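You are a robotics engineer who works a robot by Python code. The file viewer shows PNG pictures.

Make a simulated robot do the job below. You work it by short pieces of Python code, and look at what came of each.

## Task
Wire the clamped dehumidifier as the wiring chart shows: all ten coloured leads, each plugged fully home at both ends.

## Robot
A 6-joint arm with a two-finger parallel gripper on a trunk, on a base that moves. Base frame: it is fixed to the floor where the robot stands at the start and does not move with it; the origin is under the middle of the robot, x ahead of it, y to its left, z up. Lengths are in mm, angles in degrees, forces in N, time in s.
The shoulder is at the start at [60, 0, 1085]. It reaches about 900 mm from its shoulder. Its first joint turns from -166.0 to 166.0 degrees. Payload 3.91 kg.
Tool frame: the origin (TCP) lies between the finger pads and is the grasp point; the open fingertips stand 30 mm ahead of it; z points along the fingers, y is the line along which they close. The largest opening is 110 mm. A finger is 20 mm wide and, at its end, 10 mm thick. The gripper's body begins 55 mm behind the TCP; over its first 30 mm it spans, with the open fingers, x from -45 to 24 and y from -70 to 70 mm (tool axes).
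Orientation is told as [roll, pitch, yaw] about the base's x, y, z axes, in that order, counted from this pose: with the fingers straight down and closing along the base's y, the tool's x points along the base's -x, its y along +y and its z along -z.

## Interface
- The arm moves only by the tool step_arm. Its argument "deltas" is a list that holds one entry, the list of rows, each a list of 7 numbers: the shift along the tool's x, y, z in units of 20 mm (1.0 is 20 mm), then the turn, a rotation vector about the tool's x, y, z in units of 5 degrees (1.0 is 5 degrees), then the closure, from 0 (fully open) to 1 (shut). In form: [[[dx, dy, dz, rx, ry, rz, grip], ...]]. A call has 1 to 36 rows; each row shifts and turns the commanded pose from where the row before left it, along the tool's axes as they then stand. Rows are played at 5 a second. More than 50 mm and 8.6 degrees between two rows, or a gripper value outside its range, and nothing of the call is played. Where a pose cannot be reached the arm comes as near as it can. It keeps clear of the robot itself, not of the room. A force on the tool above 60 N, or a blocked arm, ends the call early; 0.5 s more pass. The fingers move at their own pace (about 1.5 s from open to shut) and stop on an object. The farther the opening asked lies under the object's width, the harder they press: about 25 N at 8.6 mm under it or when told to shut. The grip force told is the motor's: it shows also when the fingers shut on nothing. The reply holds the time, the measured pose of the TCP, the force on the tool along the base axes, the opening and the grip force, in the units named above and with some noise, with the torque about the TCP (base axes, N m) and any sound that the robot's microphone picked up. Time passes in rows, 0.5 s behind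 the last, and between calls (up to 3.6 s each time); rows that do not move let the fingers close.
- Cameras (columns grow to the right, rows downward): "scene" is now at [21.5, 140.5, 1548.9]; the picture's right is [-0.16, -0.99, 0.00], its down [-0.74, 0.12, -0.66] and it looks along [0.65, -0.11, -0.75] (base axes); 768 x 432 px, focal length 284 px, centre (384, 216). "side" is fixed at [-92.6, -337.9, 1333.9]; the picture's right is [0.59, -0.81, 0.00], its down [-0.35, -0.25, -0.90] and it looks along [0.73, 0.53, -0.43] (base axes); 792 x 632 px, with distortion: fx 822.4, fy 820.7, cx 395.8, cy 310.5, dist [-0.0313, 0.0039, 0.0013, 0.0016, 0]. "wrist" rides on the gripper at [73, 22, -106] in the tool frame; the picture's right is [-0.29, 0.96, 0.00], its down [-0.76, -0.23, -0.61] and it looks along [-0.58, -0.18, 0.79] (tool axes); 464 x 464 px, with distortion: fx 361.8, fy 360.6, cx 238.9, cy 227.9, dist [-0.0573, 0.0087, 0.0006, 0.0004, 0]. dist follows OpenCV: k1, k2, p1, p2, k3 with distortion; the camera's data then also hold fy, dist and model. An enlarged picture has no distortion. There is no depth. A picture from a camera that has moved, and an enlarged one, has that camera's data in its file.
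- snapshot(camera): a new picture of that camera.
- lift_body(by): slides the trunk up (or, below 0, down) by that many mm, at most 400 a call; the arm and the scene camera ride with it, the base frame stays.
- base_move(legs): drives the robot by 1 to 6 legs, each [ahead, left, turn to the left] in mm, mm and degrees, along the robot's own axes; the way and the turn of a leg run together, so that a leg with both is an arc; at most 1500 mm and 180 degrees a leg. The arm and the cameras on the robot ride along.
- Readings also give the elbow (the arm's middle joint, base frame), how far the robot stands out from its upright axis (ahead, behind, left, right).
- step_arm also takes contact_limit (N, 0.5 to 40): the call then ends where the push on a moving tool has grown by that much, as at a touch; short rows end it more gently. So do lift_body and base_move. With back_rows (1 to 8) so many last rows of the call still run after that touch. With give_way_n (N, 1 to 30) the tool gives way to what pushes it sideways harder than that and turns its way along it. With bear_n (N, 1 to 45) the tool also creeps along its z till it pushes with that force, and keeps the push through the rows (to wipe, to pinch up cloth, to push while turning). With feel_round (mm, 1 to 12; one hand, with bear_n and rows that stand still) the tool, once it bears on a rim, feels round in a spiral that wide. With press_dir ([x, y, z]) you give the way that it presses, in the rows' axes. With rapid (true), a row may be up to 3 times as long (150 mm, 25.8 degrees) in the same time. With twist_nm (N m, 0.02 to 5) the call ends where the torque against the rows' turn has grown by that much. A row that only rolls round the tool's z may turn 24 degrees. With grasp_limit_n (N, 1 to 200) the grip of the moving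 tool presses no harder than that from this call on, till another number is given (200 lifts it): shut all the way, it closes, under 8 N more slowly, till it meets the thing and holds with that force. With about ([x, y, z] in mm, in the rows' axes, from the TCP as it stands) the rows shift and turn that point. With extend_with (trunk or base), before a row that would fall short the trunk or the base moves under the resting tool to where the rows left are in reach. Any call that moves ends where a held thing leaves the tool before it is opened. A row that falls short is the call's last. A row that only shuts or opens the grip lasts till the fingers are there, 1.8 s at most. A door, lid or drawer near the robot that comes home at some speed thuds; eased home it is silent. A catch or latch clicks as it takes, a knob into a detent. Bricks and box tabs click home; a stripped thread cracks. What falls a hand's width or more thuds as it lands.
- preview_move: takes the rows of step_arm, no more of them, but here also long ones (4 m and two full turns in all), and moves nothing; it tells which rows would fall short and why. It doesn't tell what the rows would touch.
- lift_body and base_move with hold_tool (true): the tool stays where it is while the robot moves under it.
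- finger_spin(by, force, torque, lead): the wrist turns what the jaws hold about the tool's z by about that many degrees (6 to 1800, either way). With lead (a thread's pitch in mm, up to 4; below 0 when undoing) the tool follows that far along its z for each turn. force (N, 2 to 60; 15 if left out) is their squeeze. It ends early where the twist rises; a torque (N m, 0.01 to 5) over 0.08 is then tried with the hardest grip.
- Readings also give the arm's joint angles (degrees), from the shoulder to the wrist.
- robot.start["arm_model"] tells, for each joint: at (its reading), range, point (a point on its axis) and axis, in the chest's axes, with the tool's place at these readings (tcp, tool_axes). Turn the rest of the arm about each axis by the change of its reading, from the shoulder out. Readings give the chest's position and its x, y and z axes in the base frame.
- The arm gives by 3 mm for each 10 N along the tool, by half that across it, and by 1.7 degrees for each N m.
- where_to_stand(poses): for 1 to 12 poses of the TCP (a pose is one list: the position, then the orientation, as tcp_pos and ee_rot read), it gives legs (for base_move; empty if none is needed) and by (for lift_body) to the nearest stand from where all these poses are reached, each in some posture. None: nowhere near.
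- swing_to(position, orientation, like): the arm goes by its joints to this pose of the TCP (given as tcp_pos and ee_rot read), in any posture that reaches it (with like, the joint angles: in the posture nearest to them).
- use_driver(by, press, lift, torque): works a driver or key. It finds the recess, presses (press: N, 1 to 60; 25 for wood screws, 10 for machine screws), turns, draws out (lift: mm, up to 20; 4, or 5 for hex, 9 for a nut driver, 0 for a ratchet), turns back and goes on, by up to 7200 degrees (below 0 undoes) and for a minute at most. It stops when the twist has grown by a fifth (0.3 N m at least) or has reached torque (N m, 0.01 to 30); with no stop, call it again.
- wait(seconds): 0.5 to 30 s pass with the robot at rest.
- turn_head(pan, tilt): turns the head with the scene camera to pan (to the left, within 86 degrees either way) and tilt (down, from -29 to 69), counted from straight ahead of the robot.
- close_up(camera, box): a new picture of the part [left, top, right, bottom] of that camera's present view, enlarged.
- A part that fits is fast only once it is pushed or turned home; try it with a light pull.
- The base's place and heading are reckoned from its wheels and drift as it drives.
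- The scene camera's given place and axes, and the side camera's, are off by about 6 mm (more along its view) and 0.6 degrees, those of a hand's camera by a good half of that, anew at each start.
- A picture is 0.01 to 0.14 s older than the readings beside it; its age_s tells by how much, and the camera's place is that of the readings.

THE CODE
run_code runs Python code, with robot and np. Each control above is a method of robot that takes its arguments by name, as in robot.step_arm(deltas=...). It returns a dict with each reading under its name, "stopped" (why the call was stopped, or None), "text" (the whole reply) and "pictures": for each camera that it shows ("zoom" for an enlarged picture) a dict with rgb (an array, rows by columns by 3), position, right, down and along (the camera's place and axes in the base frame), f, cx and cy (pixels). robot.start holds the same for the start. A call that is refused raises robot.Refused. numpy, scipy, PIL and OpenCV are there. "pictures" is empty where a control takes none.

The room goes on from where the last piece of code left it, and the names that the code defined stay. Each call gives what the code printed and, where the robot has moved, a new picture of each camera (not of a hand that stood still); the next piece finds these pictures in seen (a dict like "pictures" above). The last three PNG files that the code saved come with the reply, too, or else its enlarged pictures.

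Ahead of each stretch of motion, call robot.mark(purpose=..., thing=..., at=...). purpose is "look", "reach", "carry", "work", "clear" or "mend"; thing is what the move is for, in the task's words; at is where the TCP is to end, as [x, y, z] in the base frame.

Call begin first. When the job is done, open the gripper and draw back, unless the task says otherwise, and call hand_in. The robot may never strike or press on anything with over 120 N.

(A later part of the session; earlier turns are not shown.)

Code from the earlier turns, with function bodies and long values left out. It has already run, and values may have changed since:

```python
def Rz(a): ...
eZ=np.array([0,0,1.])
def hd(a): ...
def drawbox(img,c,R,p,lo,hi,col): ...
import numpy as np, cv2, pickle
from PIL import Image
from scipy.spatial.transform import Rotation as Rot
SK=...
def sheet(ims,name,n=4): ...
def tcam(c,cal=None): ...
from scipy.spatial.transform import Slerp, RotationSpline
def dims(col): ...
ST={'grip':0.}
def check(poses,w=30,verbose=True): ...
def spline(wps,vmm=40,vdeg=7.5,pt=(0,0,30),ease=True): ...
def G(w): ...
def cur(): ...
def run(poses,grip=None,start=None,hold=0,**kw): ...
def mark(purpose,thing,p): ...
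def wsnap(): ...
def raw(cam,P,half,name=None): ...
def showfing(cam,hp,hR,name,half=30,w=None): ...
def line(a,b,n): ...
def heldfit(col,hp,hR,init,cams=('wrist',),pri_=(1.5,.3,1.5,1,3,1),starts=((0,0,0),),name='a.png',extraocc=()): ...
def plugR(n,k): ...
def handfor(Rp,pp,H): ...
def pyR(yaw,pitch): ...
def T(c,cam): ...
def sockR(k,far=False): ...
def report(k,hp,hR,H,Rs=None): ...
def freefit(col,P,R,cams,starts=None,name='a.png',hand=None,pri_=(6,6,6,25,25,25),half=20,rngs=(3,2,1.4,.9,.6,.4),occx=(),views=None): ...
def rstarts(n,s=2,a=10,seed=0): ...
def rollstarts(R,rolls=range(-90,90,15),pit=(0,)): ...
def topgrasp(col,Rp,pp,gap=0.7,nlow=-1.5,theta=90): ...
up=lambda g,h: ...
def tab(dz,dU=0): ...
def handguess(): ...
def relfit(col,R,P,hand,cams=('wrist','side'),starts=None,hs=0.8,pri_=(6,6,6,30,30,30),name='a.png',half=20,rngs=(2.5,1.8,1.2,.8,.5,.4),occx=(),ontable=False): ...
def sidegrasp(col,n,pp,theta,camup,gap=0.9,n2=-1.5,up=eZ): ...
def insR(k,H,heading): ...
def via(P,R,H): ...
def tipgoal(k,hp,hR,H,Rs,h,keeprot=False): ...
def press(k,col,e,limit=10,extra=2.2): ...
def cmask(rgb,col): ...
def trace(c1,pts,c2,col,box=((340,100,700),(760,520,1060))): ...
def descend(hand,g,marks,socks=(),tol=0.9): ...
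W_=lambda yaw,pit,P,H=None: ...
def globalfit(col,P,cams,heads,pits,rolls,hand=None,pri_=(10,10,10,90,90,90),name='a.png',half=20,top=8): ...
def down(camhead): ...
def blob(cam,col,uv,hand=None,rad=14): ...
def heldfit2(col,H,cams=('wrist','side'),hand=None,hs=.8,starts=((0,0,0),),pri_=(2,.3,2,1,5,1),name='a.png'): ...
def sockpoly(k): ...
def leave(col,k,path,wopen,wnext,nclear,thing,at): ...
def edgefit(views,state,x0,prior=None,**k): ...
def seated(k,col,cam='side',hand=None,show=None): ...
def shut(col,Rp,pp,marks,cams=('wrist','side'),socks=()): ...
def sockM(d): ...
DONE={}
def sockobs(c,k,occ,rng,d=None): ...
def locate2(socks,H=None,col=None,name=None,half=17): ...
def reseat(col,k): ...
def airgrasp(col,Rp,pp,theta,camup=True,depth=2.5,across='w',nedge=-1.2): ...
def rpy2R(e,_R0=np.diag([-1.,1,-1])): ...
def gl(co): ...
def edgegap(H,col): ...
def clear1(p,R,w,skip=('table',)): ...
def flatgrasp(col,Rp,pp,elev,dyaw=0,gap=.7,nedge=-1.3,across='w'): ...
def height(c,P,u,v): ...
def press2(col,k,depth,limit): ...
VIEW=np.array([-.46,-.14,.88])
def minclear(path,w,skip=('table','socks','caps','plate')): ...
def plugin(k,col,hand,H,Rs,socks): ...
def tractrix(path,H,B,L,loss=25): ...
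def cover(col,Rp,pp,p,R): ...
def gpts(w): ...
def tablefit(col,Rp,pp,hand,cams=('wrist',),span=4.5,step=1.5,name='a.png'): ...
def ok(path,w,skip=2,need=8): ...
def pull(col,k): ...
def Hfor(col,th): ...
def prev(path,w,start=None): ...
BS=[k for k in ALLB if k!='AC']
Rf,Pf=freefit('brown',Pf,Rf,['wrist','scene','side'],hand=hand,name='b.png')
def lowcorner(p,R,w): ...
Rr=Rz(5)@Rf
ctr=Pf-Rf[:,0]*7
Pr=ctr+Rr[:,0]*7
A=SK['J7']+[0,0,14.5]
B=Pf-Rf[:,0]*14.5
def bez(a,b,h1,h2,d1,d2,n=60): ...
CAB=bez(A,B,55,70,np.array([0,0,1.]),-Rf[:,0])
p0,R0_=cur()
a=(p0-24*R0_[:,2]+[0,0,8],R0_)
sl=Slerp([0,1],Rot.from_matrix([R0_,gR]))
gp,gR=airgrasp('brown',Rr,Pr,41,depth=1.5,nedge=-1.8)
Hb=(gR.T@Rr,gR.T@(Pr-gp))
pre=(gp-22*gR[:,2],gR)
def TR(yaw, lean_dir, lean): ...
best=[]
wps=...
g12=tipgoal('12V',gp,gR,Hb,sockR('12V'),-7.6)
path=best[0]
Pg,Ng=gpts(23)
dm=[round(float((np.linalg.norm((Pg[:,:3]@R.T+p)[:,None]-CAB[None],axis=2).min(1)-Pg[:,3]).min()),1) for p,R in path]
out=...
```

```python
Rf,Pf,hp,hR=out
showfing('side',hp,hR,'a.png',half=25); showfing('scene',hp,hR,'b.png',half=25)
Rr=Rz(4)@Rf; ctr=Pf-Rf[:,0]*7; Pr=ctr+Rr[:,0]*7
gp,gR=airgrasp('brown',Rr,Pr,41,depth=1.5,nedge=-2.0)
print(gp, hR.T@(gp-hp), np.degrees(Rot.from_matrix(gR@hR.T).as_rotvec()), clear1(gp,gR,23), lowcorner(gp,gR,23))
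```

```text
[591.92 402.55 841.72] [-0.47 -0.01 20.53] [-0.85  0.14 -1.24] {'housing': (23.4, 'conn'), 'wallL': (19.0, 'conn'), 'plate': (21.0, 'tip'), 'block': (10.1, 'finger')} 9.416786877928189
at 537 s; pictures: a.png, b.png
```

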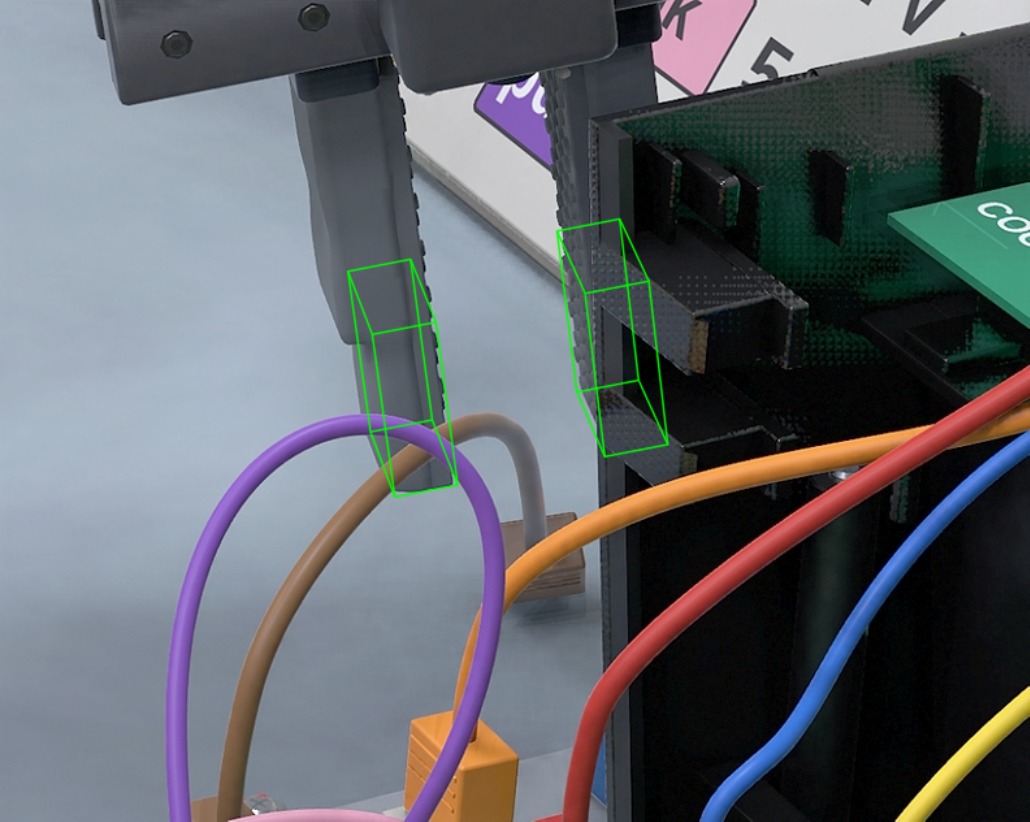

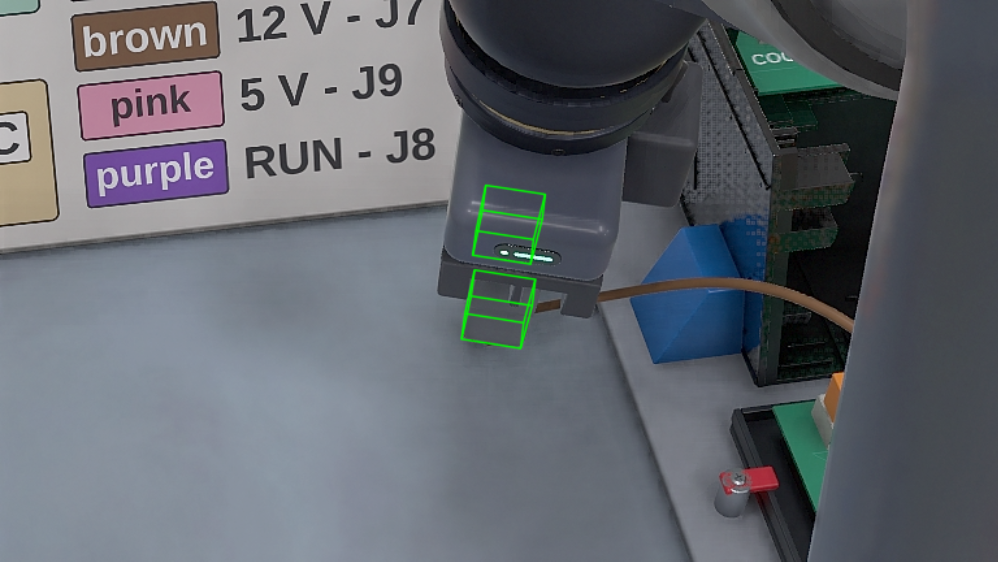

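```python
mark('reach','brown lead, free plug',gp)
r=run(line((hp,hR),(gp,gR),6),G(23),start=(hp,hR),contact_limit=2.5)
hand=handguess()
out=relfit('brown',Rf,Pf,hand,cams=('wrist','side'),ontable=True)
Rf2,Pf2,hp,hR=out; Hn=(hR.T@Rf2,hR.T@(Pf2-hp)); print(Hn); edgegap(Hn,'brown'); print(hR.T@(gp-hp))
showfing('side',hp,hR,'b.png',half=22)
```

```text
t 538.7 p [592.22 403.21 843.8 ] F [0.09 0.05 0.1 ] w 23.4 gf 0.0 q [  6.  29. 102.  -3.  39. 107.] stopped: None
  err [0.3  0.67 2.08] rot [ 0.28 -0.06  0.29]
plug [599.26 402.98 806.15] ypr [ 52.55  47.67 -15.34] hand shift [ 0.42 -0.07  0.01] score [0.92 0.55] []
(array([[ 0.64,  0.07,  0.76],
       [ 0.05, -1.  ,  0.05],
       [ 0.77,  0.  , -0.64]]), array([ 2.33, -1.16, 36.9 ]))
finger end stands 2.7 behind the plug face
[-0.43 -1.43  0.69]
at 539 s; pictures: scene, wrist, side, a.png, b.png
```

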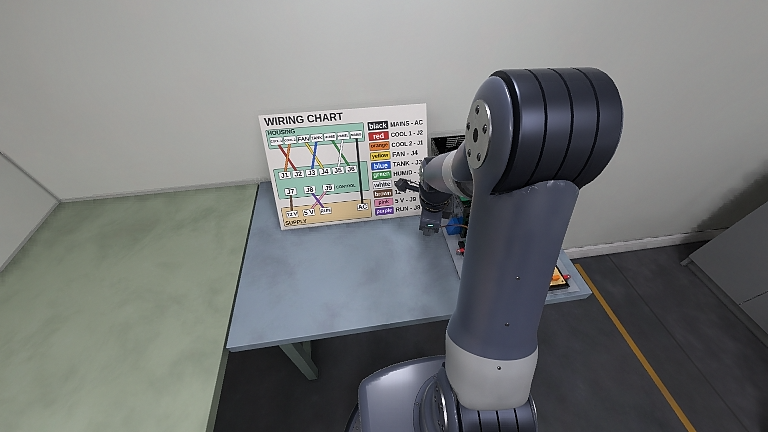

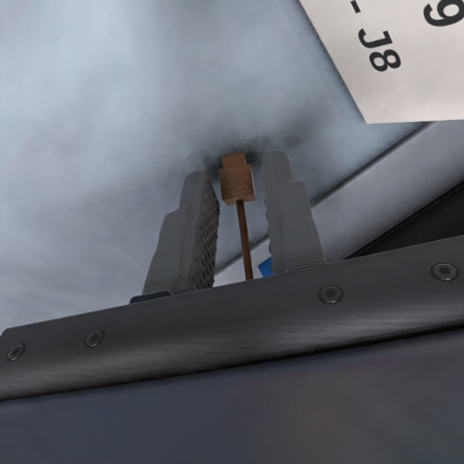

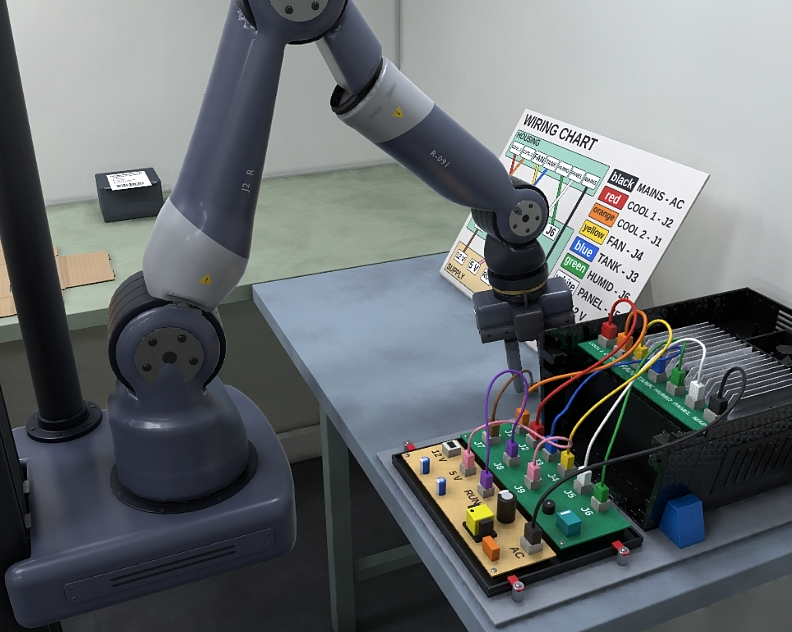

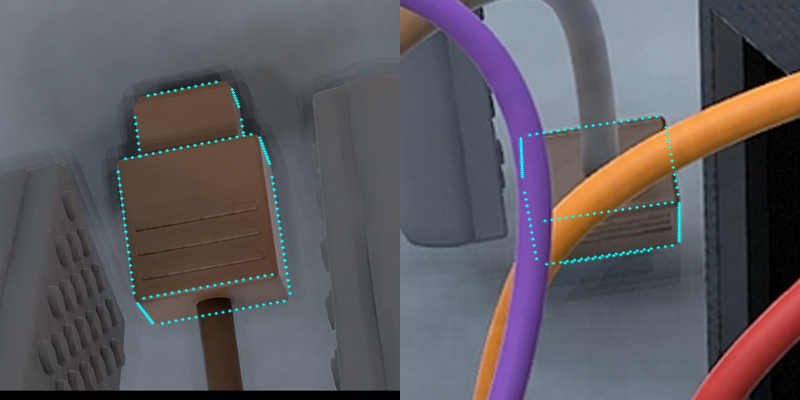

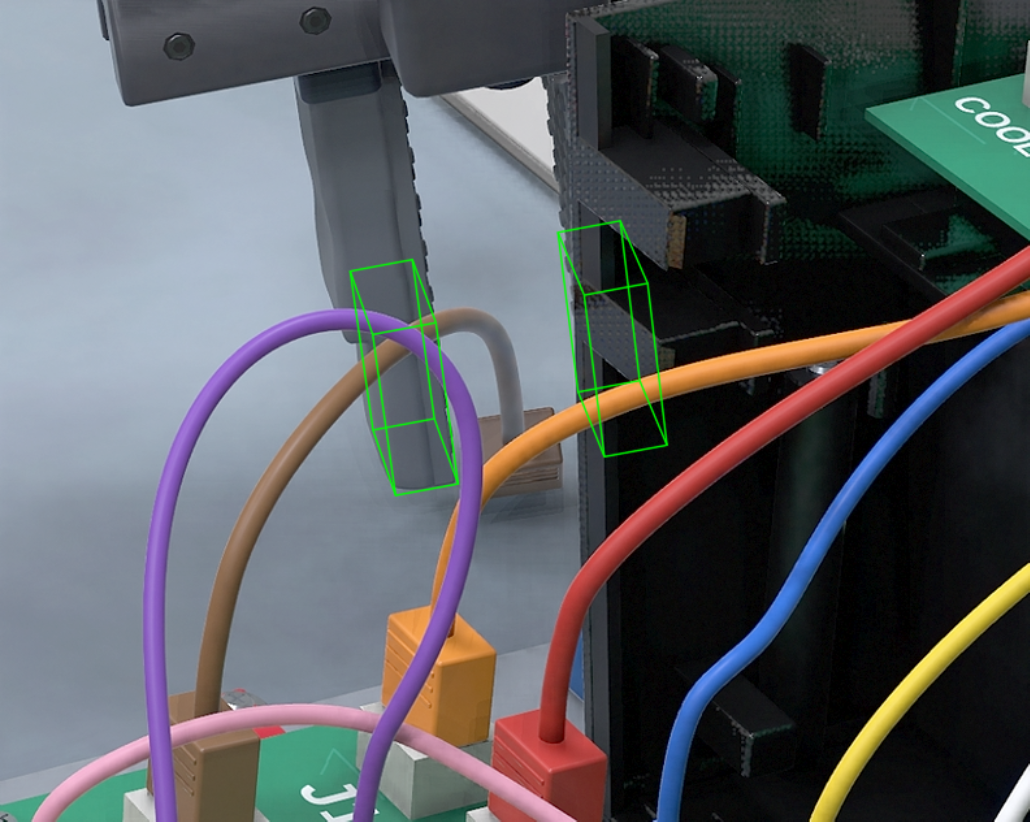

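```python
p0,R0_=cur(); t=(p0+R0_@np.array([-0.2,-1.0,0.8]),R0_)
r=run([t,t,t],[G(21),1.0,1.0],hold=1)
Hn2=(np.array([[np.sin(np.radians(40)),0,np.cos(np.radians(40))],[0,-1,0],[np.cos(np.radians(40)),0,-np.sin(np.radians(40))]]),np.array([2.5,0.2,36.2]))
HELD=heldfit2('brown',Hn2,hs=.8); edgegap(HELD,'brown'); print(HELD)
```

```text
t 539.9 p [592.79 402.04 843.1 ] F [ 0.53  0.08 -0.1 ] w 13.2 gf 24.9 q [  6.  29. 102.  -3.  39. 107.] stopped: None
  err [ 1.43 -1.3   0.27] rot [-0.09  0.04 -0.  ]
held [ 3.92  0.27 35.49] theta 40.5 x [ 0.37 -0.07  1.54 -0.83 -0.48 -0.19  0.15 -0.3  -0.24] score [0.84 0.73] []
finger end stands 0.8 behind the plug face
(array([[ 0.65, -0.01,  0.76],
       [ 0.  , -1.  , -0.01],
       [ 0.76,  0.01, -0.65]]), array([ 3.92,  0.27, 35.49]))
at 540 s; pictures: scene, wrist, side, a.png
```

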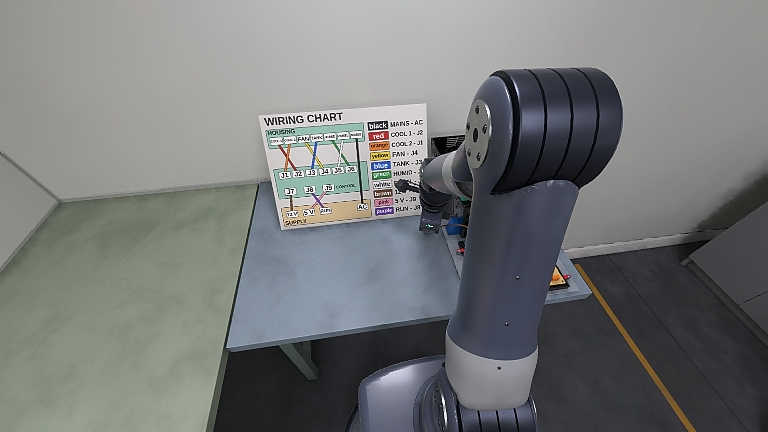

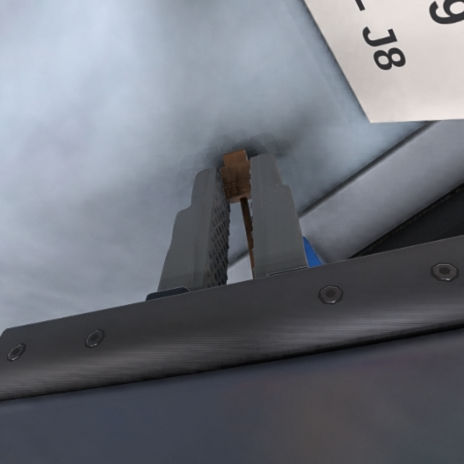

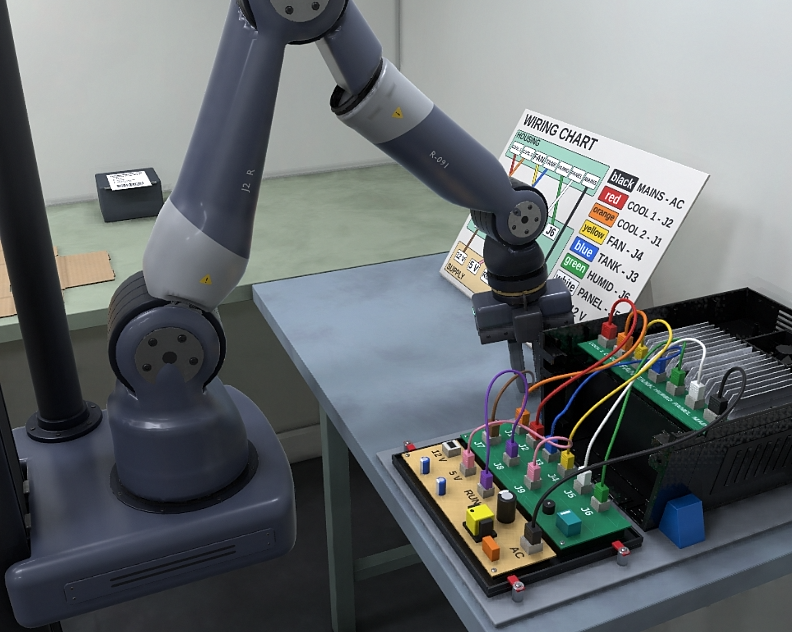

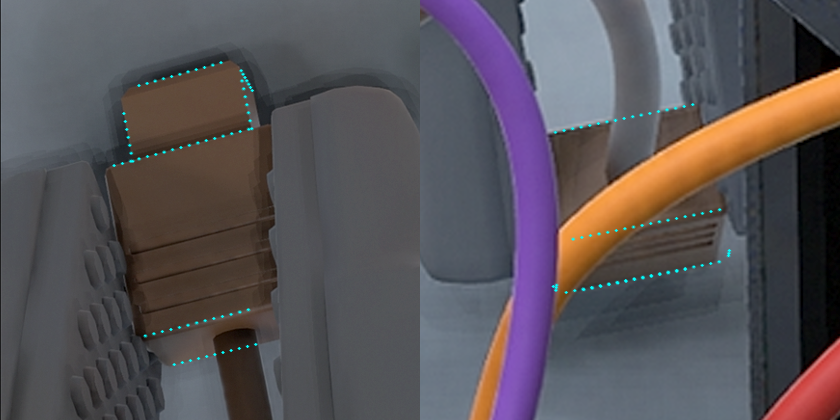

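```python
hand=handguess(); p0,R0_=cur(); print(hand[0]-p0)
Rs=sockR('12V'); goal=tipgoal('12V',p0,R0_,HELD,Rs,14); print(goal[0],clear1(*goal,13.3))
cands=[]
def HP(R,P): return (np.array(P,float)-R@HELD[1],R)
for (y1,l1,d1,y2,l2,d2) in [(112,12,-20,158,27,-5),(115,12,0,160,26,0),(110,10,-40,155,22,-10)]:
    wps=[(p0,R0_),(p0+[-5,2,22],R0_),HP(TR(85,-20,10),(553,413,858)),HP(TR(y1,d1,l1),(492,400,870)),HP(TR(y2,d2,l2),(448,352,870)),(goal[0]+[1,4,9],goal[1]),goal]
    pa=spline(wps); cands.append(pa); Q=check(pa,13.3)
    if Q is not None: print([int(q[4]) for q in Q])
path=cands[0]
for p,R in path:
    P_=p+R@HELD[1]; rear=P_-(R@HELD[0])[:,0]*14.5; print(np.round(p),np.round(R[:,2],2),np.round(P_),round(np.linalg.norm(rear-A)),clear1(p,R,13.3))
```

```text
[-0.18 -0.06 -1.47]
[414.65 309.02 881.98] {'socks': (15.7, 'tip')}
19 rows; q end [  53.    4.  138.   73.   32. -114.] margin 14 max dq [ 7.  4.  3. 16.  3. 26.] J6 [27. 46.] {'table': (24.3, 'tip', 0), 'housing': (24.7, 'body', 0), 'wallL': (19.3, 'conn', 0), 'boards': (31.6, 'tip', 18), 'caps': (31.4, 'tip', 18), 'plate': (31.2, 'tip', 0), 'block': (13.9, 'tip', 0), 'socks': (15.7, 'tip', 18)}
[41, 43, 45, 45, 45, 45, 44, 43, 42, 40, 38, 36, 33, 30, 28, 27, 28, 31, 31]
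19 rows; q end [  53.    4.  138.   73.   32. -114.] margin 14 max dq [ 6.  4.  3. 16.  3. 26.] J6 [29. 46.] {'table': (24.5, 'tip', 0), 'housing': (24.7, 'body', 0), 'wallL': (19.3, 'conn', 0), 'boards': (31.6, 'tip', 18), 'caps': (31.4, 'tip', 18), 'plate': (31.4, 'tip', 0), 'block': (14.0, 'tip', 0), 'socks': (15.7, 'tip', 18)}
[41, 44, 45, 45, 45, 45, 44, 44, 43, 42, 41, 40, 37, 34, 31, 28, 29, 31, 31]
19 rows; q end [  53.    4.  138.   73.   32. -114.] margin 14 max dq [ 7.  4.  3. 18.  4. 29.] J6 [27. 48.] {'table': (24.5, 'tip', 0), 'housing': (24.7, 'body', 0), 'wallL': (19.3, 'conn', 0), 'boards': (31.6, 'tip', 18), 'caps': (31.4, 'tip', 18), 'plate': (31.4, 'tip', 0), 'block': (14.0, 'tip', 0), 'socks': (15.7, 'tip', 18)}
[41, 43, 44, 45, 46, 47, 48, 47, 46, 44, 42, 39, 36, 32, 28, 26, 28, 31, 31]
[591. 403. 856.] [ 0.17 -0.06 -0.98] [598. 405. 821.] 149 {'housing': (24.7, 'body'), 'wallL': (19.3, 'conn'), 'block': (13.9, 'tip')}
[579. 406. 877.] [ 0.17 -0.06 -0.98] [586. 408. 842.] 142 {'wallL': (24.9, 'conn'), 'block': (18.6, 'tip')}
[561. 410. 888.] [ 0.16 -0.06 -0.98] [568. 412. 853.] 133 {}
[546. 411. 893.] [ 0.16 -0.06 -0.98] [553. 413. 858.] 126 {}
[532. 410. 897.] [ 0.16 -0.06 -0.98] [537. 412. 862.] 119 {}
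[514. 407. 901.] [ 0.17 -0.07 -0.98] [520. 409. 866.] 110 {}
[497. 403. 904.] [ 0.18 -0.07 -0.98] [502. 404. 869.] 102 {}
[483. 397. 905.] [ 0.2  -0.07 -0.98] [489. 399. 870.] 95 {}
[473. 391. 905.] [ 0.22 -0.06 -0.97] [479. 392. 870.] 89 {}
[464. 384. 905.] [ 0.25 -0.05 -0.97] [471. 386. 870.] 84 {}
[456. 377. 905.] [ 0.28 -0.04 -0.96] [464. 378. 870.] 78 {}
[449. 369. 905.] [ 0.32 -0.04 -0.95] [458. 370. 870.] 73 {}
[443. 362. 904.] [ 0.37 -0.04 -0.93] [453. 363. 870.] 69 {}
[437. 355. 904.] [ 0.43 -0.04 -0.9 ] [450. 355. 870.] 66 {}
[432. 348. 903.] [ 0.49 -0.04 -0.87] [446. 348. 870.] 63 {}
[427. 340. 901.] [ 0.55 -0.04 -0.84] [443. 339. 869.] 60 {}
[422. 329. 898.] [ 0.61 -0.04 -0.79] [440. 329. 867.] 56 {}
[416. 316. 892.] [ 0.65 -0.03 -0.76] [436. 315. 863.] 52 {}
[415. 309. 882.] [ 0.65 -0.03 -0.76] [435. 308. 852.] 48 {'socks': (15.7, 'tip')}
at 540 s; pictures: none, as the robot has not moved
```

```python
path=cands[1]
if ok(path,13.3) and prev(path,13.3):
    mark('carry','brown plug to 12V',goal[0]); r=run(path,1.0,hold=1)
    hand=locate2(BS,HELD,'brown')
    H1=heldfit2('brown',HELD,hand=hand,hs=.2)
    report('12V',*hand,HELD); report('12V',*hand,H1); edgegap(H1,'brown')
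```

```text
19 rows; q end [  53.    4.  138.   73.   32. -114.] margin 14 max dq [ 6.  4.  3. 16.  3. 26.] J6 [29. 46.] {'table': (24.5, 'tip', 0), 'housing': (24.7, 'body', 0), 'wallL': (19.3, 'conn', 0), 'boards': (31.6, 'tip', 18), 'caps': (31.4, 'tip', 18), 'plate': (31.4, 'tip', 0), 'block': (14.0, 'tip', 0), 'socks': (15.7, 'tip', 18)}
clear 28.5
every row is in reach
t 544.1 p [412.46 310.15 881.7 ] F [ 0.09  0.05 -0.6 ] w 13.3 gf 25.0 q [  53.    3.  139.   75.   31. -115.] stopped: None
  err [-2.19  1.13 -0.28] rot [-0.36 -0.2  -0.84]
locate2 {'12V': 0.77, '5V': 0.88, 'RUN': 0.92, 'J3': 0.0, 'J4': 0.96, 'J5': 0.35, 'J6': 0.87, 'J7': 0.9, 'J8': 0.68, 'J9': 0.89} x [-0.86 -0.24 -0.87  0.03  0.    0.05] true-reading [-0.46 -0.68 -1.45]
held [ 4.03  0.38 35.27] theta 40.1 x [-0.09 -0.12  0.22  0.01  0.39 -0.4   0.    0.    0.  ] score [0.9] []
tip-socket [-2.55 -0.06 12.34] rot [-0.36 -0.17 -0.78]
tip-socket [-2.72  0.11 12.43] rot [ 0.02 -0.57 -0.79]
finger end stands 0.6 behind the plug face
at 544 s; pictures: scene, wrist, side, a.png
```

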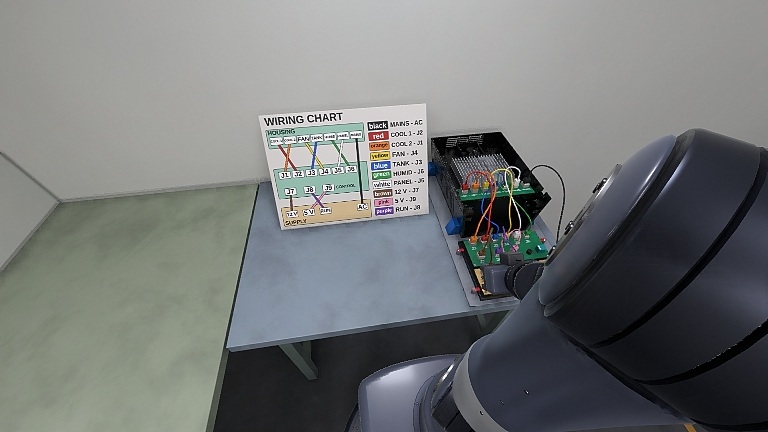

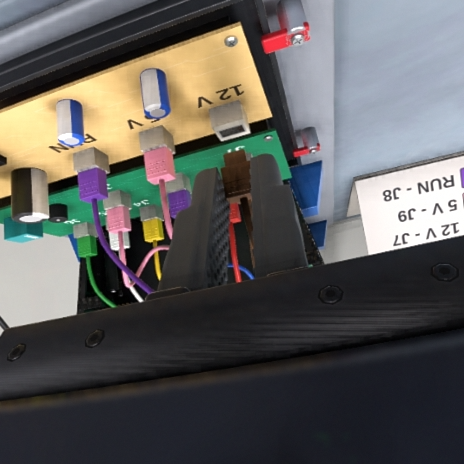

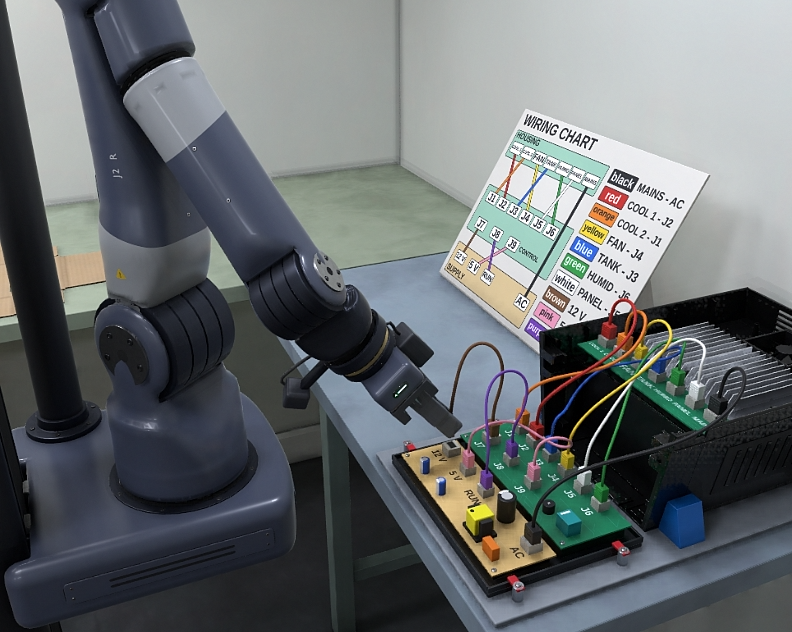

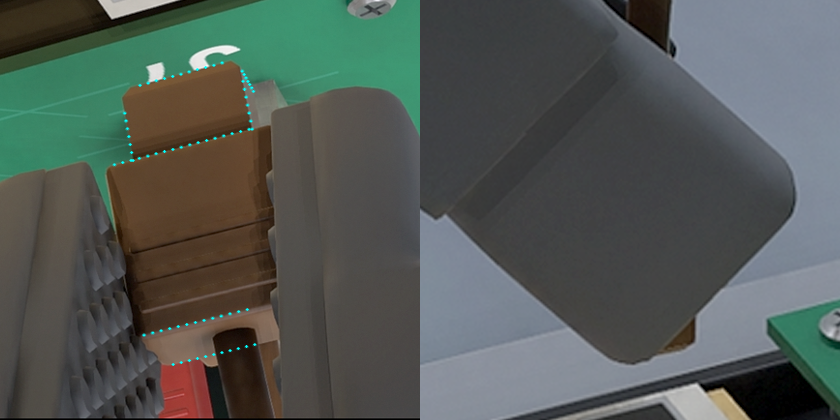

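```python
hp,hR=hand; d=dims('brown'); ims=[]
c0=raw('side',hp+hR@H1[1],16); c=tcam(c0)
for s in [0,0.8,1.6]:
    Hs=(H1[0],H1[1]+s*VIEW); Rp,pp=hR@Hs[0],hp+hR@Hs[1]
    im=(255*(c['rgb']/255.)**.6).astype(np.uint8).copy()
    drawbox(im,c,Rp,pp,(0,-d[4]/2,-d[5]/2),(d[3],d[4]/2,d[5]/2),(0,255,255))
    drawbox(im,c,Rp,pp,(-d[0],-d[1]/2,-d[2]/2),(0,d[1]/2,d[2]/2),(255,255,0))
    drawbox(im,c,hR,hp,(-10,-6.65,0),(10,-16.65,30),(0,255,0))
    ims.append(im)
print(ims[0].shape)
h,w_=ims[0].shape[:2]
cr=[cv2.resize(i[h//2-170:h//2+170,w_//2-170:w_//2+170],(600,600),interpolation=cv2.INTER_CUBIC) for i in ims]
Image.fromarray(np.hstack(cr)).save('a.png')
```

```text
(632, 792, 3)
at 544 s; pictures: a.png
```

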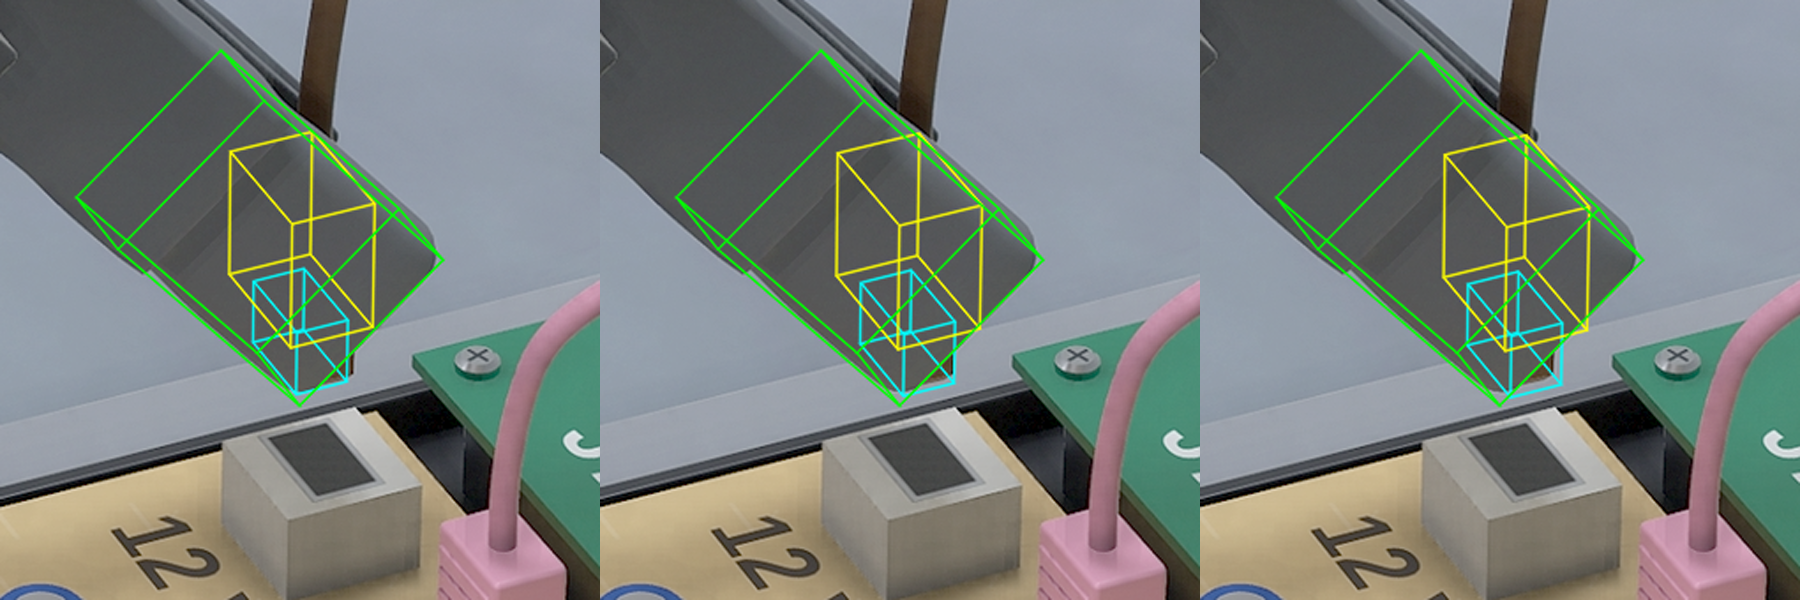

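```python
HELD=(H1[0],H1[1]+0.7*VIEW); edgegap(HELD,'brown')
mark('carry','brown plug to 12V',tipgoal('12V',*hand,HELD,Rs,2.6)[0])
snap=plugin('12V','brown',hand,HELD,Rs,BS); print(snap)
```

```text
finger end stands 1.4 behind the plug face
tip-socket [-2.08 -0.02 12.17] rot [ 0.02 -0.57 -0.79]
t 545.2 p [415.42 309.46 873.9 ] F [-0.56  0.36  0.5 ] w 13.3 gf 24.9 q [  52.    6.  139.   78.   31. -119.] stopped: None
  err [0.98 0.24 3.01] rot [-0.03 -0.1   0.19]
locate2 {'12V': 0.73, '5V': 0.83, 'RUN': 0.93, 'J2': 0.14, 'J4': 0.97, 'J5': 0.32, 'J6': 0.81, 'J8': 0.66, 'J9': 0.87} x [-0.93  0.   -1.73  0.07  0.07  0.08] true-reading [-0.59  0.69 -2.65]
tip-socket [0.44 1.   2.99] rot [-0.03 -0.06  0.25]
t 550.1 p [414.48 308.9  861.6 ] F [ 0.72 -0.62  0.5 ] w 13.2 gf 25.5 q [  53.    9.  139.   85.   31. -128.] stopped: stopped in row 22: the force on the tool changed by as much as was asked; the commanded pose now lies on the row's line, as far along as the tool got heard: snap
  err [-0.6   0.24  6.09] rot [ 0.06 -0.6   0.16]
t 551.4 p [414.75 308.83 861.8 ] F [ 0.1  -0.17 -0.1 ] w 13.2 gf 25.3 q [  52.    9.  139.   84.   30. -126.] stopped: stopped in row 4: the force on the tool changed by as much as was asked; the commanded pose now lies on the row's line, as far along as the tool got
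  err [ 0.27 -0.07 -3.17] rot [ 0.01  0.3  -0.1 ]
pull: moved [ 0.27 -0.07  0.2 ]
locate2 {'12V': 0.74, '5V': 0.75, 'RUN': 0.92, 'J2': 0.39, 'J4': 0.99, 'J5': 0.34, 'J6': 0.79, 'J7': 0.62, 'J8': 0.36, 'J9': 0.83} x [-1.09  0.27  0.12  0.01  0.03  0.03] true-reading [-0.3   0.3  -0.84]
tip-socket [ 0.18 -0.01 -7.23] rot [-0.02 -0.26  0.26]
12V brown wrist gap 0.05 [ 0.   -0.    0.05 -0.07  1.19 -0.1 ] score 0.79
True
at 551 s; pictures: scene, wrist, side, a.png
```

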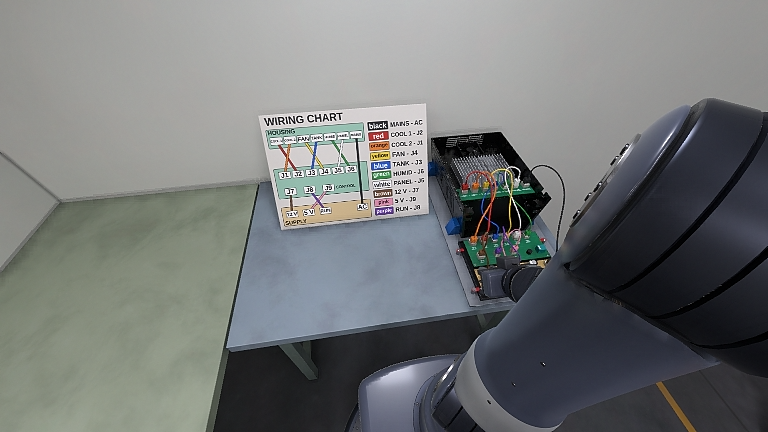

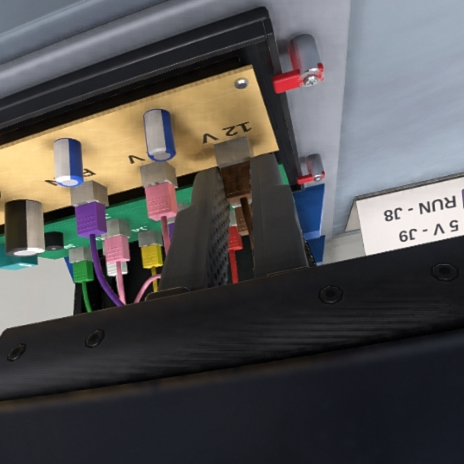

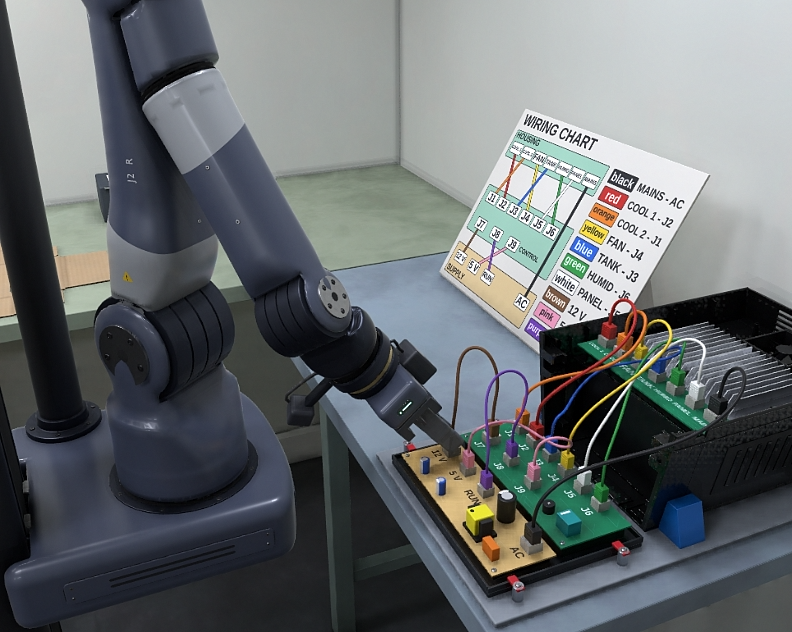

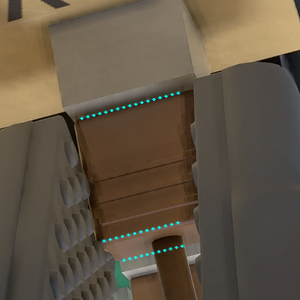

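```python
print(DONE)
ims=[seated(k,DONE[k],'side',ST['hand']) for k in DONE]
sheet(ims,'a.png',n=5)
p0,R0_=cur()
a=(p0-22*R0_[:,2]+[0,0,10],R0_)
wps=[a,(np.array([412,345,918.]),TR(178,0,28)),(np.array([455,440,975.]),TR(175,0,12))]
path=line((p0,R0_),a,4)+spline(wps)
print(len(path), ok(path,40,skip=4), prev(path,40))
```

```text
{'J3': 'blue', 'TANK': 'blue', 'HUMID': 'green', 'J6': 'green', 'PANEL': 'white', 'J5': 'white', 'J4': 'yellow', 'FAN': 'yellow', 'AC': 'black', 'MAINS': 'black', 'J1': 'orange', 'COOL2': 'orange', 'J2': 'red', 'COOL1': 'red', 'J8': 'purple', 'RUN': 'purple', '5V': 'pink', 'J9': 'pink', 'J7': 'brown', '12V': 'brown'}
J3 blue side gap 0.09 [-0.08  0.06  0.09  0.27  0.4   0.99] score 0.74
TANK blue side gap -0.25 [-0.01  0.01 -0.25 -0.11  0.13  3.56] score 0.66
HUMID green side gap -0.09 [ 0.14 -0.07 -0.09  0.48  2.5   1.23] score 0.78
J6 green side gap -0.14 [-0.32  0.07 -0.14  0.14  1.69  0.43] score 0.92
PANEL white side gap -0.06 [ 0.09 -0.07 -0.06  1.08 -1.75  1.02] score 0.87
J5 white side gap -0.37 [ 0.34 -0.06 -0.37  0.68  1.07  1.17] score 0.76
J4 yellow side gap -0.37 [ 0.29 -0.07 -0.37  1.16 -0.61  1.48] score 0.90
FAN yellow side gap -0.19 [ 0.11 -0.1  -0.19  0.95 -2.13 -1.04] score 0.66
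AC black side gap -0.40 [ 0.02 -0.46 -0.4  -1.12  2.42 -0.19] score 0.83
MAINS black side gap -0.27 [ 0.07 -0.38 -0.27 -0.12  0.85 -0.57] score 0.80
J1 orange side gap -0.27 [ 0.42 -0.   -0.27  0.89  0.34  0.17] score 0.75
COOL2 orange side gap -0.39 [ 0.48 -0.08 -0.39  0.89 -0.2   1.51] score 0.64
J2 red side gap -0.47 [ 0.31 -0.04 -0.47  0.3  -0.28  0.57] score 0.78
COOL1 red side gap -0.08 [-0.04 -0.62 -0.08  0.84  0.25  1.19] score 0.79
J8 purple side gap 0.06 [-0.14  0.04  0.06  0.82 -0.16  1.32] score 0.89
RUN purple side gap -0.41 [ 0.2  -0.09 -0.41 -0.39  0.95  0.6 ] score 0.82
5V pink side gap -0.44 [ 0.08 -0.06 -0.44  0.81 -0.13  1.43] score 0.84
J9 pink side gap -0.39 [ 0.21 -0.07 -0.39  1.14 -0.41  1.9 ] score 0.90
J7 brown side gap -0.45 [ 0.25 -0.06 -0.45 -0.34  0.92  0.14] score 0.69
Traceback (most recent call last):
  File "code216", line 2, in <module>
    ims=[seated(k,DONE[k],'side',ST['hand']) for k in DONE]
         ~~~~~~^^^^^^^^^^^^^^^^^^^^^^^^^^^^^
  File "code81", line 12, in seated
    x,sc=max([edgefit([(c,occ)],st,[0,0,z,0,0,0],prior=lambda x:x/np.array([.15,.15,3,3,3,2]),skip=lambda X,Xw:X[:,0]>0.05,rngs=(1.2,.8,.5,.35)) for z in(-.5,.5,1.5)],key=lambda o:o[1][0])
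         ~~~^^^^^^^^^^^^^^^^^^^^^^^^^^^^^^^^^^^^^^^^^^^^^^^^^^^^^^^^^^^^^^^^^^^^^^^^^^^^^^^^^^^^^^^^^^^^^^^^^^^^^^^^^^^^^^^^^^^^^^^^^^^^^^^^^^^^^^^^^^^^^^^^^^^^^^^^^^^^^^^^^^^^^^^^^^^^^^^^
  File "code81", line 12, in <lambda>
    x,sc=max([edgefit([(c,occ)],st,[0,0,z,0,0,0],prior=lambda x:x/np.array([.15,.15,3,3,3,2]),skip=lambda X,Xw:X[:,0]>0.05,rngs=(1.2,.8,.5,.35)) for z in(-.5,.5,1.5)],key=lambda o:o[1][0])
                                                                                                                                                                                    ~~~~^^^
IndexError: list index out of range
at 551 s; pictures: 2944_zoom.png, 2946_zoom.png, 2948_zoom.png
```

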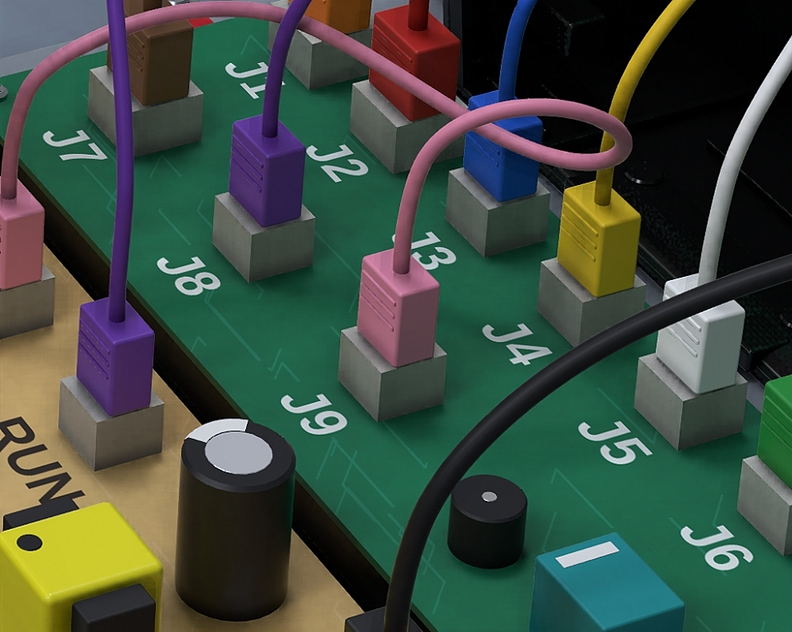

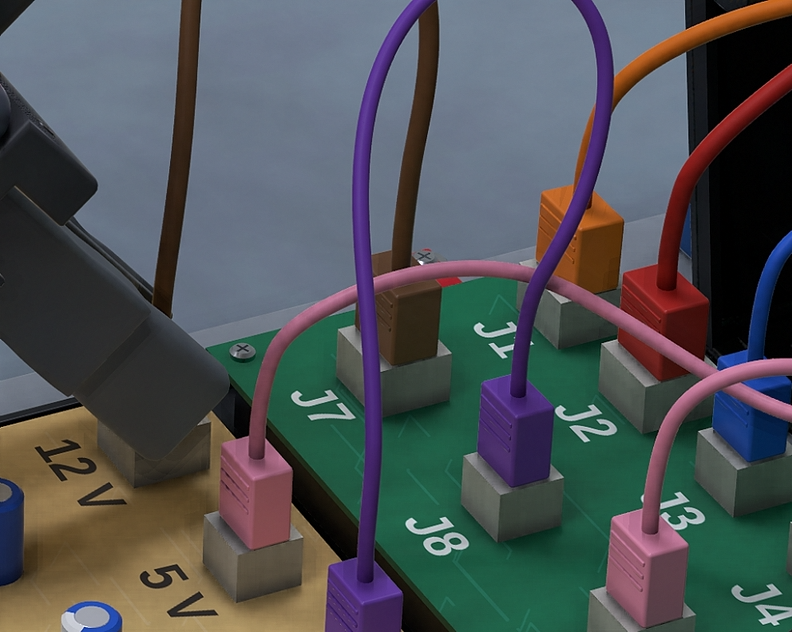

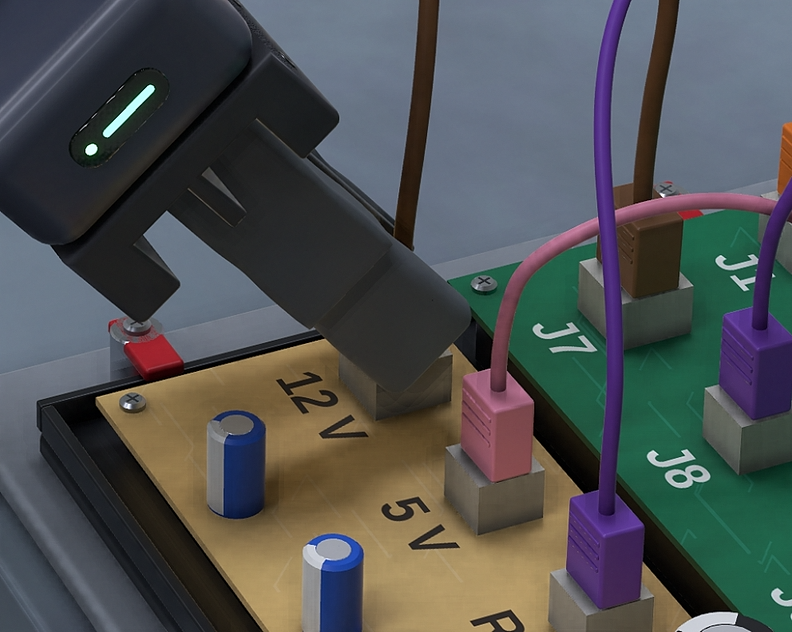

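```python
p0,R0_=cur()
a=(p0-22*R0_[:,2]+[0,0,10],R0_)
wps=[a,(np.array([412,345,918.]),TR(178,0,28)),(np.array([455,440,975.]),TR(175,0,12))]
path=line((p0,R0_),a,4)+spline(wps)
good=ok(path,40,skip=4) and prev(path,40); print(len(path),good)
if good:
    mark('clear','brown plug in 12V',path[-1][0])
    n=len(path); grips=[ST['grip']]+[G(18.5)]*(2+4)+[G(18.5+(60-18.5)*max(0,i-1)/(n-4-2)) for i in range(n-4)]
    r=run([(p0,R0_)]*3+path,grips,start=(p0,R0_))
```

```text
11 rows; q end [  4.  -6. 115.   1.  59.  -0.] margin 13 max dq [13.  4.  5. 20.  7. 29.] J6 [31. 59.] {'boards': (18.0, 'tip', 0), 'caps': (20.3, 'tip', 0), 'plate': (32.9, 'tip', 0), 'clamps': (22.9, 'tip', 0), 'socks': (0.4, 'tip', 0)}
clear 38.7
every row is in reach
11 True
t 555.0 p [455.32 443.55 973.7 ] F [-0.29  0.29 -0.2 ] w 59.7 gf 0.1 q [  3.  -6. 115.   1.  59.   0.] stopped: None
  err [ 0.32  3.55 -1.3 ] rot [-0.12  0.47  0.28]
at 555 s; pictures: scene, wrist, side
```

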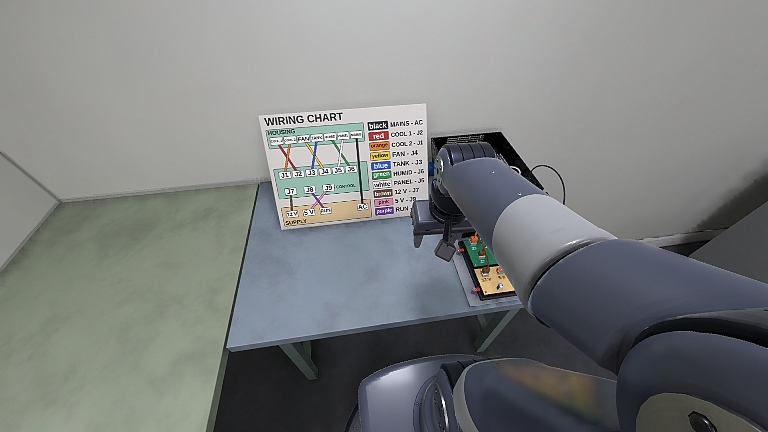

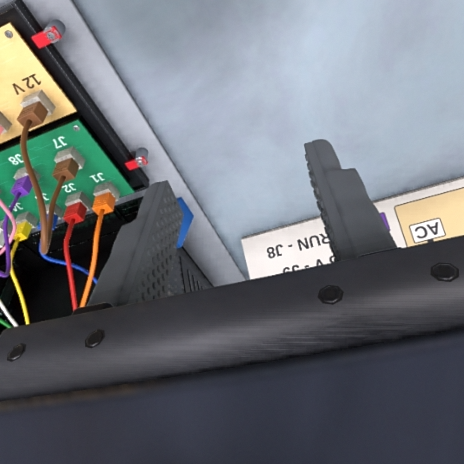

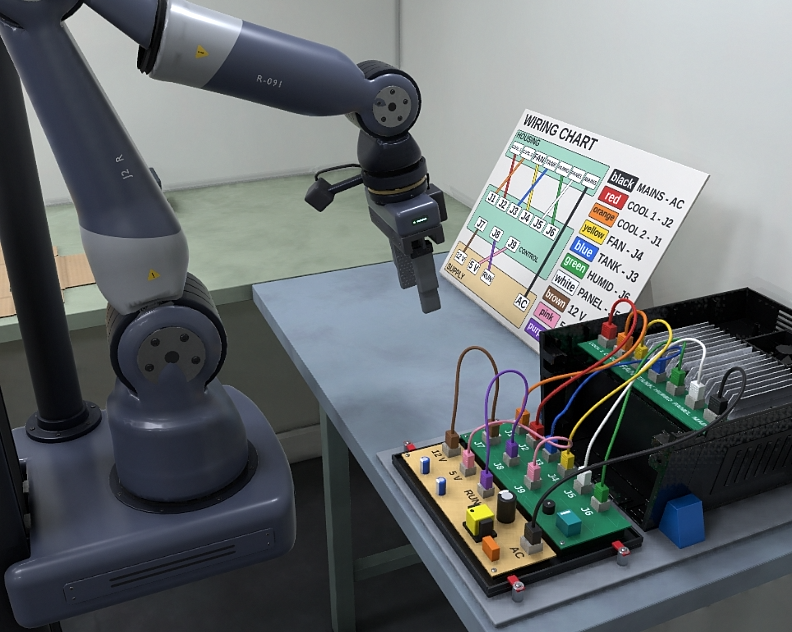

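```python
ims=[seated(k,DONE[k],'side') for k in DONE]
sheet(ims,'a.png',n=5)
def cu(cam,box): return robot.close_up(camera=cam,box=box)['pictures']['zoom']['rgb']
i1=cu('side',[570,285,760,437]); i2=cu('side',[400,390,640,582]); i3=cu('side',[430,100,720,332])
Image.fromarray(np.hstack([i1,i2])).save('b.png'); Image.fromarray(np.hstack([i3,cu('side',[390,270,780,582])])).save('c.png')
```

```text
J3 blue side gap 0.08 [-0.08  0.06  0.08  0.28  0.5   0.79] score 0.75
TANK blue side gap -0.24 [-0.04  0.04 -0.24 -0.1   0.53  3.81] score 0.66
HUMID green side gap -0.33 [ 0.05 -0.26 -0.33  0.16  1.6   1.4 ] score 0.79
J6 green side gap -0.16 [-0.3   0.08 -0.16  0.11  1.68  0.51] score 0.92
PANEL white side gap -0.06 [ 0.09 -0.06 -0.06  1.14 -1.67  1.05] score 0.87
J5 white side gap -0.38 [ 0.35 -0.05 -0.38  0.69  0.95  1.26] score 0.76
J4 yellow side gap -0.38 [ 0.29 -0.07 -0.38  1.13 -0.61  1.42] score 0.90
FAN yellow side gap -0.25 [ 0.21 -0.08 -0.25  0.82 -2.37 -0.47] score 0.66
AC black side gap -0.40 [ 0.02 -0.47 -0.4  -1.15  2.43 -0.14] score 0.83
MAINS black side gap -0.53 [ 0.48 -0.02 -0.53 -0.01  0.71 -0.59] score 0.83
J1 orange side gap -0.27 [ 0.4  -0.01 -0.27  0.91  0.41  0.08] score 0.75
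COOL2 orange side gap -0.40 [ 0.46 -0.08 -0.4   1.09 -0.23  1.69] score 0.65
J2 red side gap -0.45 [ 0.26 -0.05 -0.45  0.34 -0.23  0.67] score 0.78
COOL1 red side gap -0.09 [-0.04 -0.62 -0.09  0.8   0.27  1.24] score 0.81
J8 purple side gap 0.05 [-0.14  0.04  0.05  0.73 -0.18  1.25] score 0.91
RUN purple side gap -0.39 [ 0.11 -0.05 -0.39 -0.62  2.11  0.31] score 0.89
5V pink side gap -0.42 [ 0.13 -0.08 -0.42  0.72 -0.57  1.21] score 0.88
J9 pink side gap -0.39 [ 0.2  -0.07 -0.39  1.16 -0.41  1.8 ] score 0.90
J7 brown side gap -0.46 [ 0.26 -0.06 -0.46 -0.34  0.78  0.21] score 0.73
12V brown side gap -0.05 [ 0.01 -0.53 -0.05 -0.59  2.52 -0.11] score 0.84
at 555 s; pictures: a.png, b.png, c.png
```

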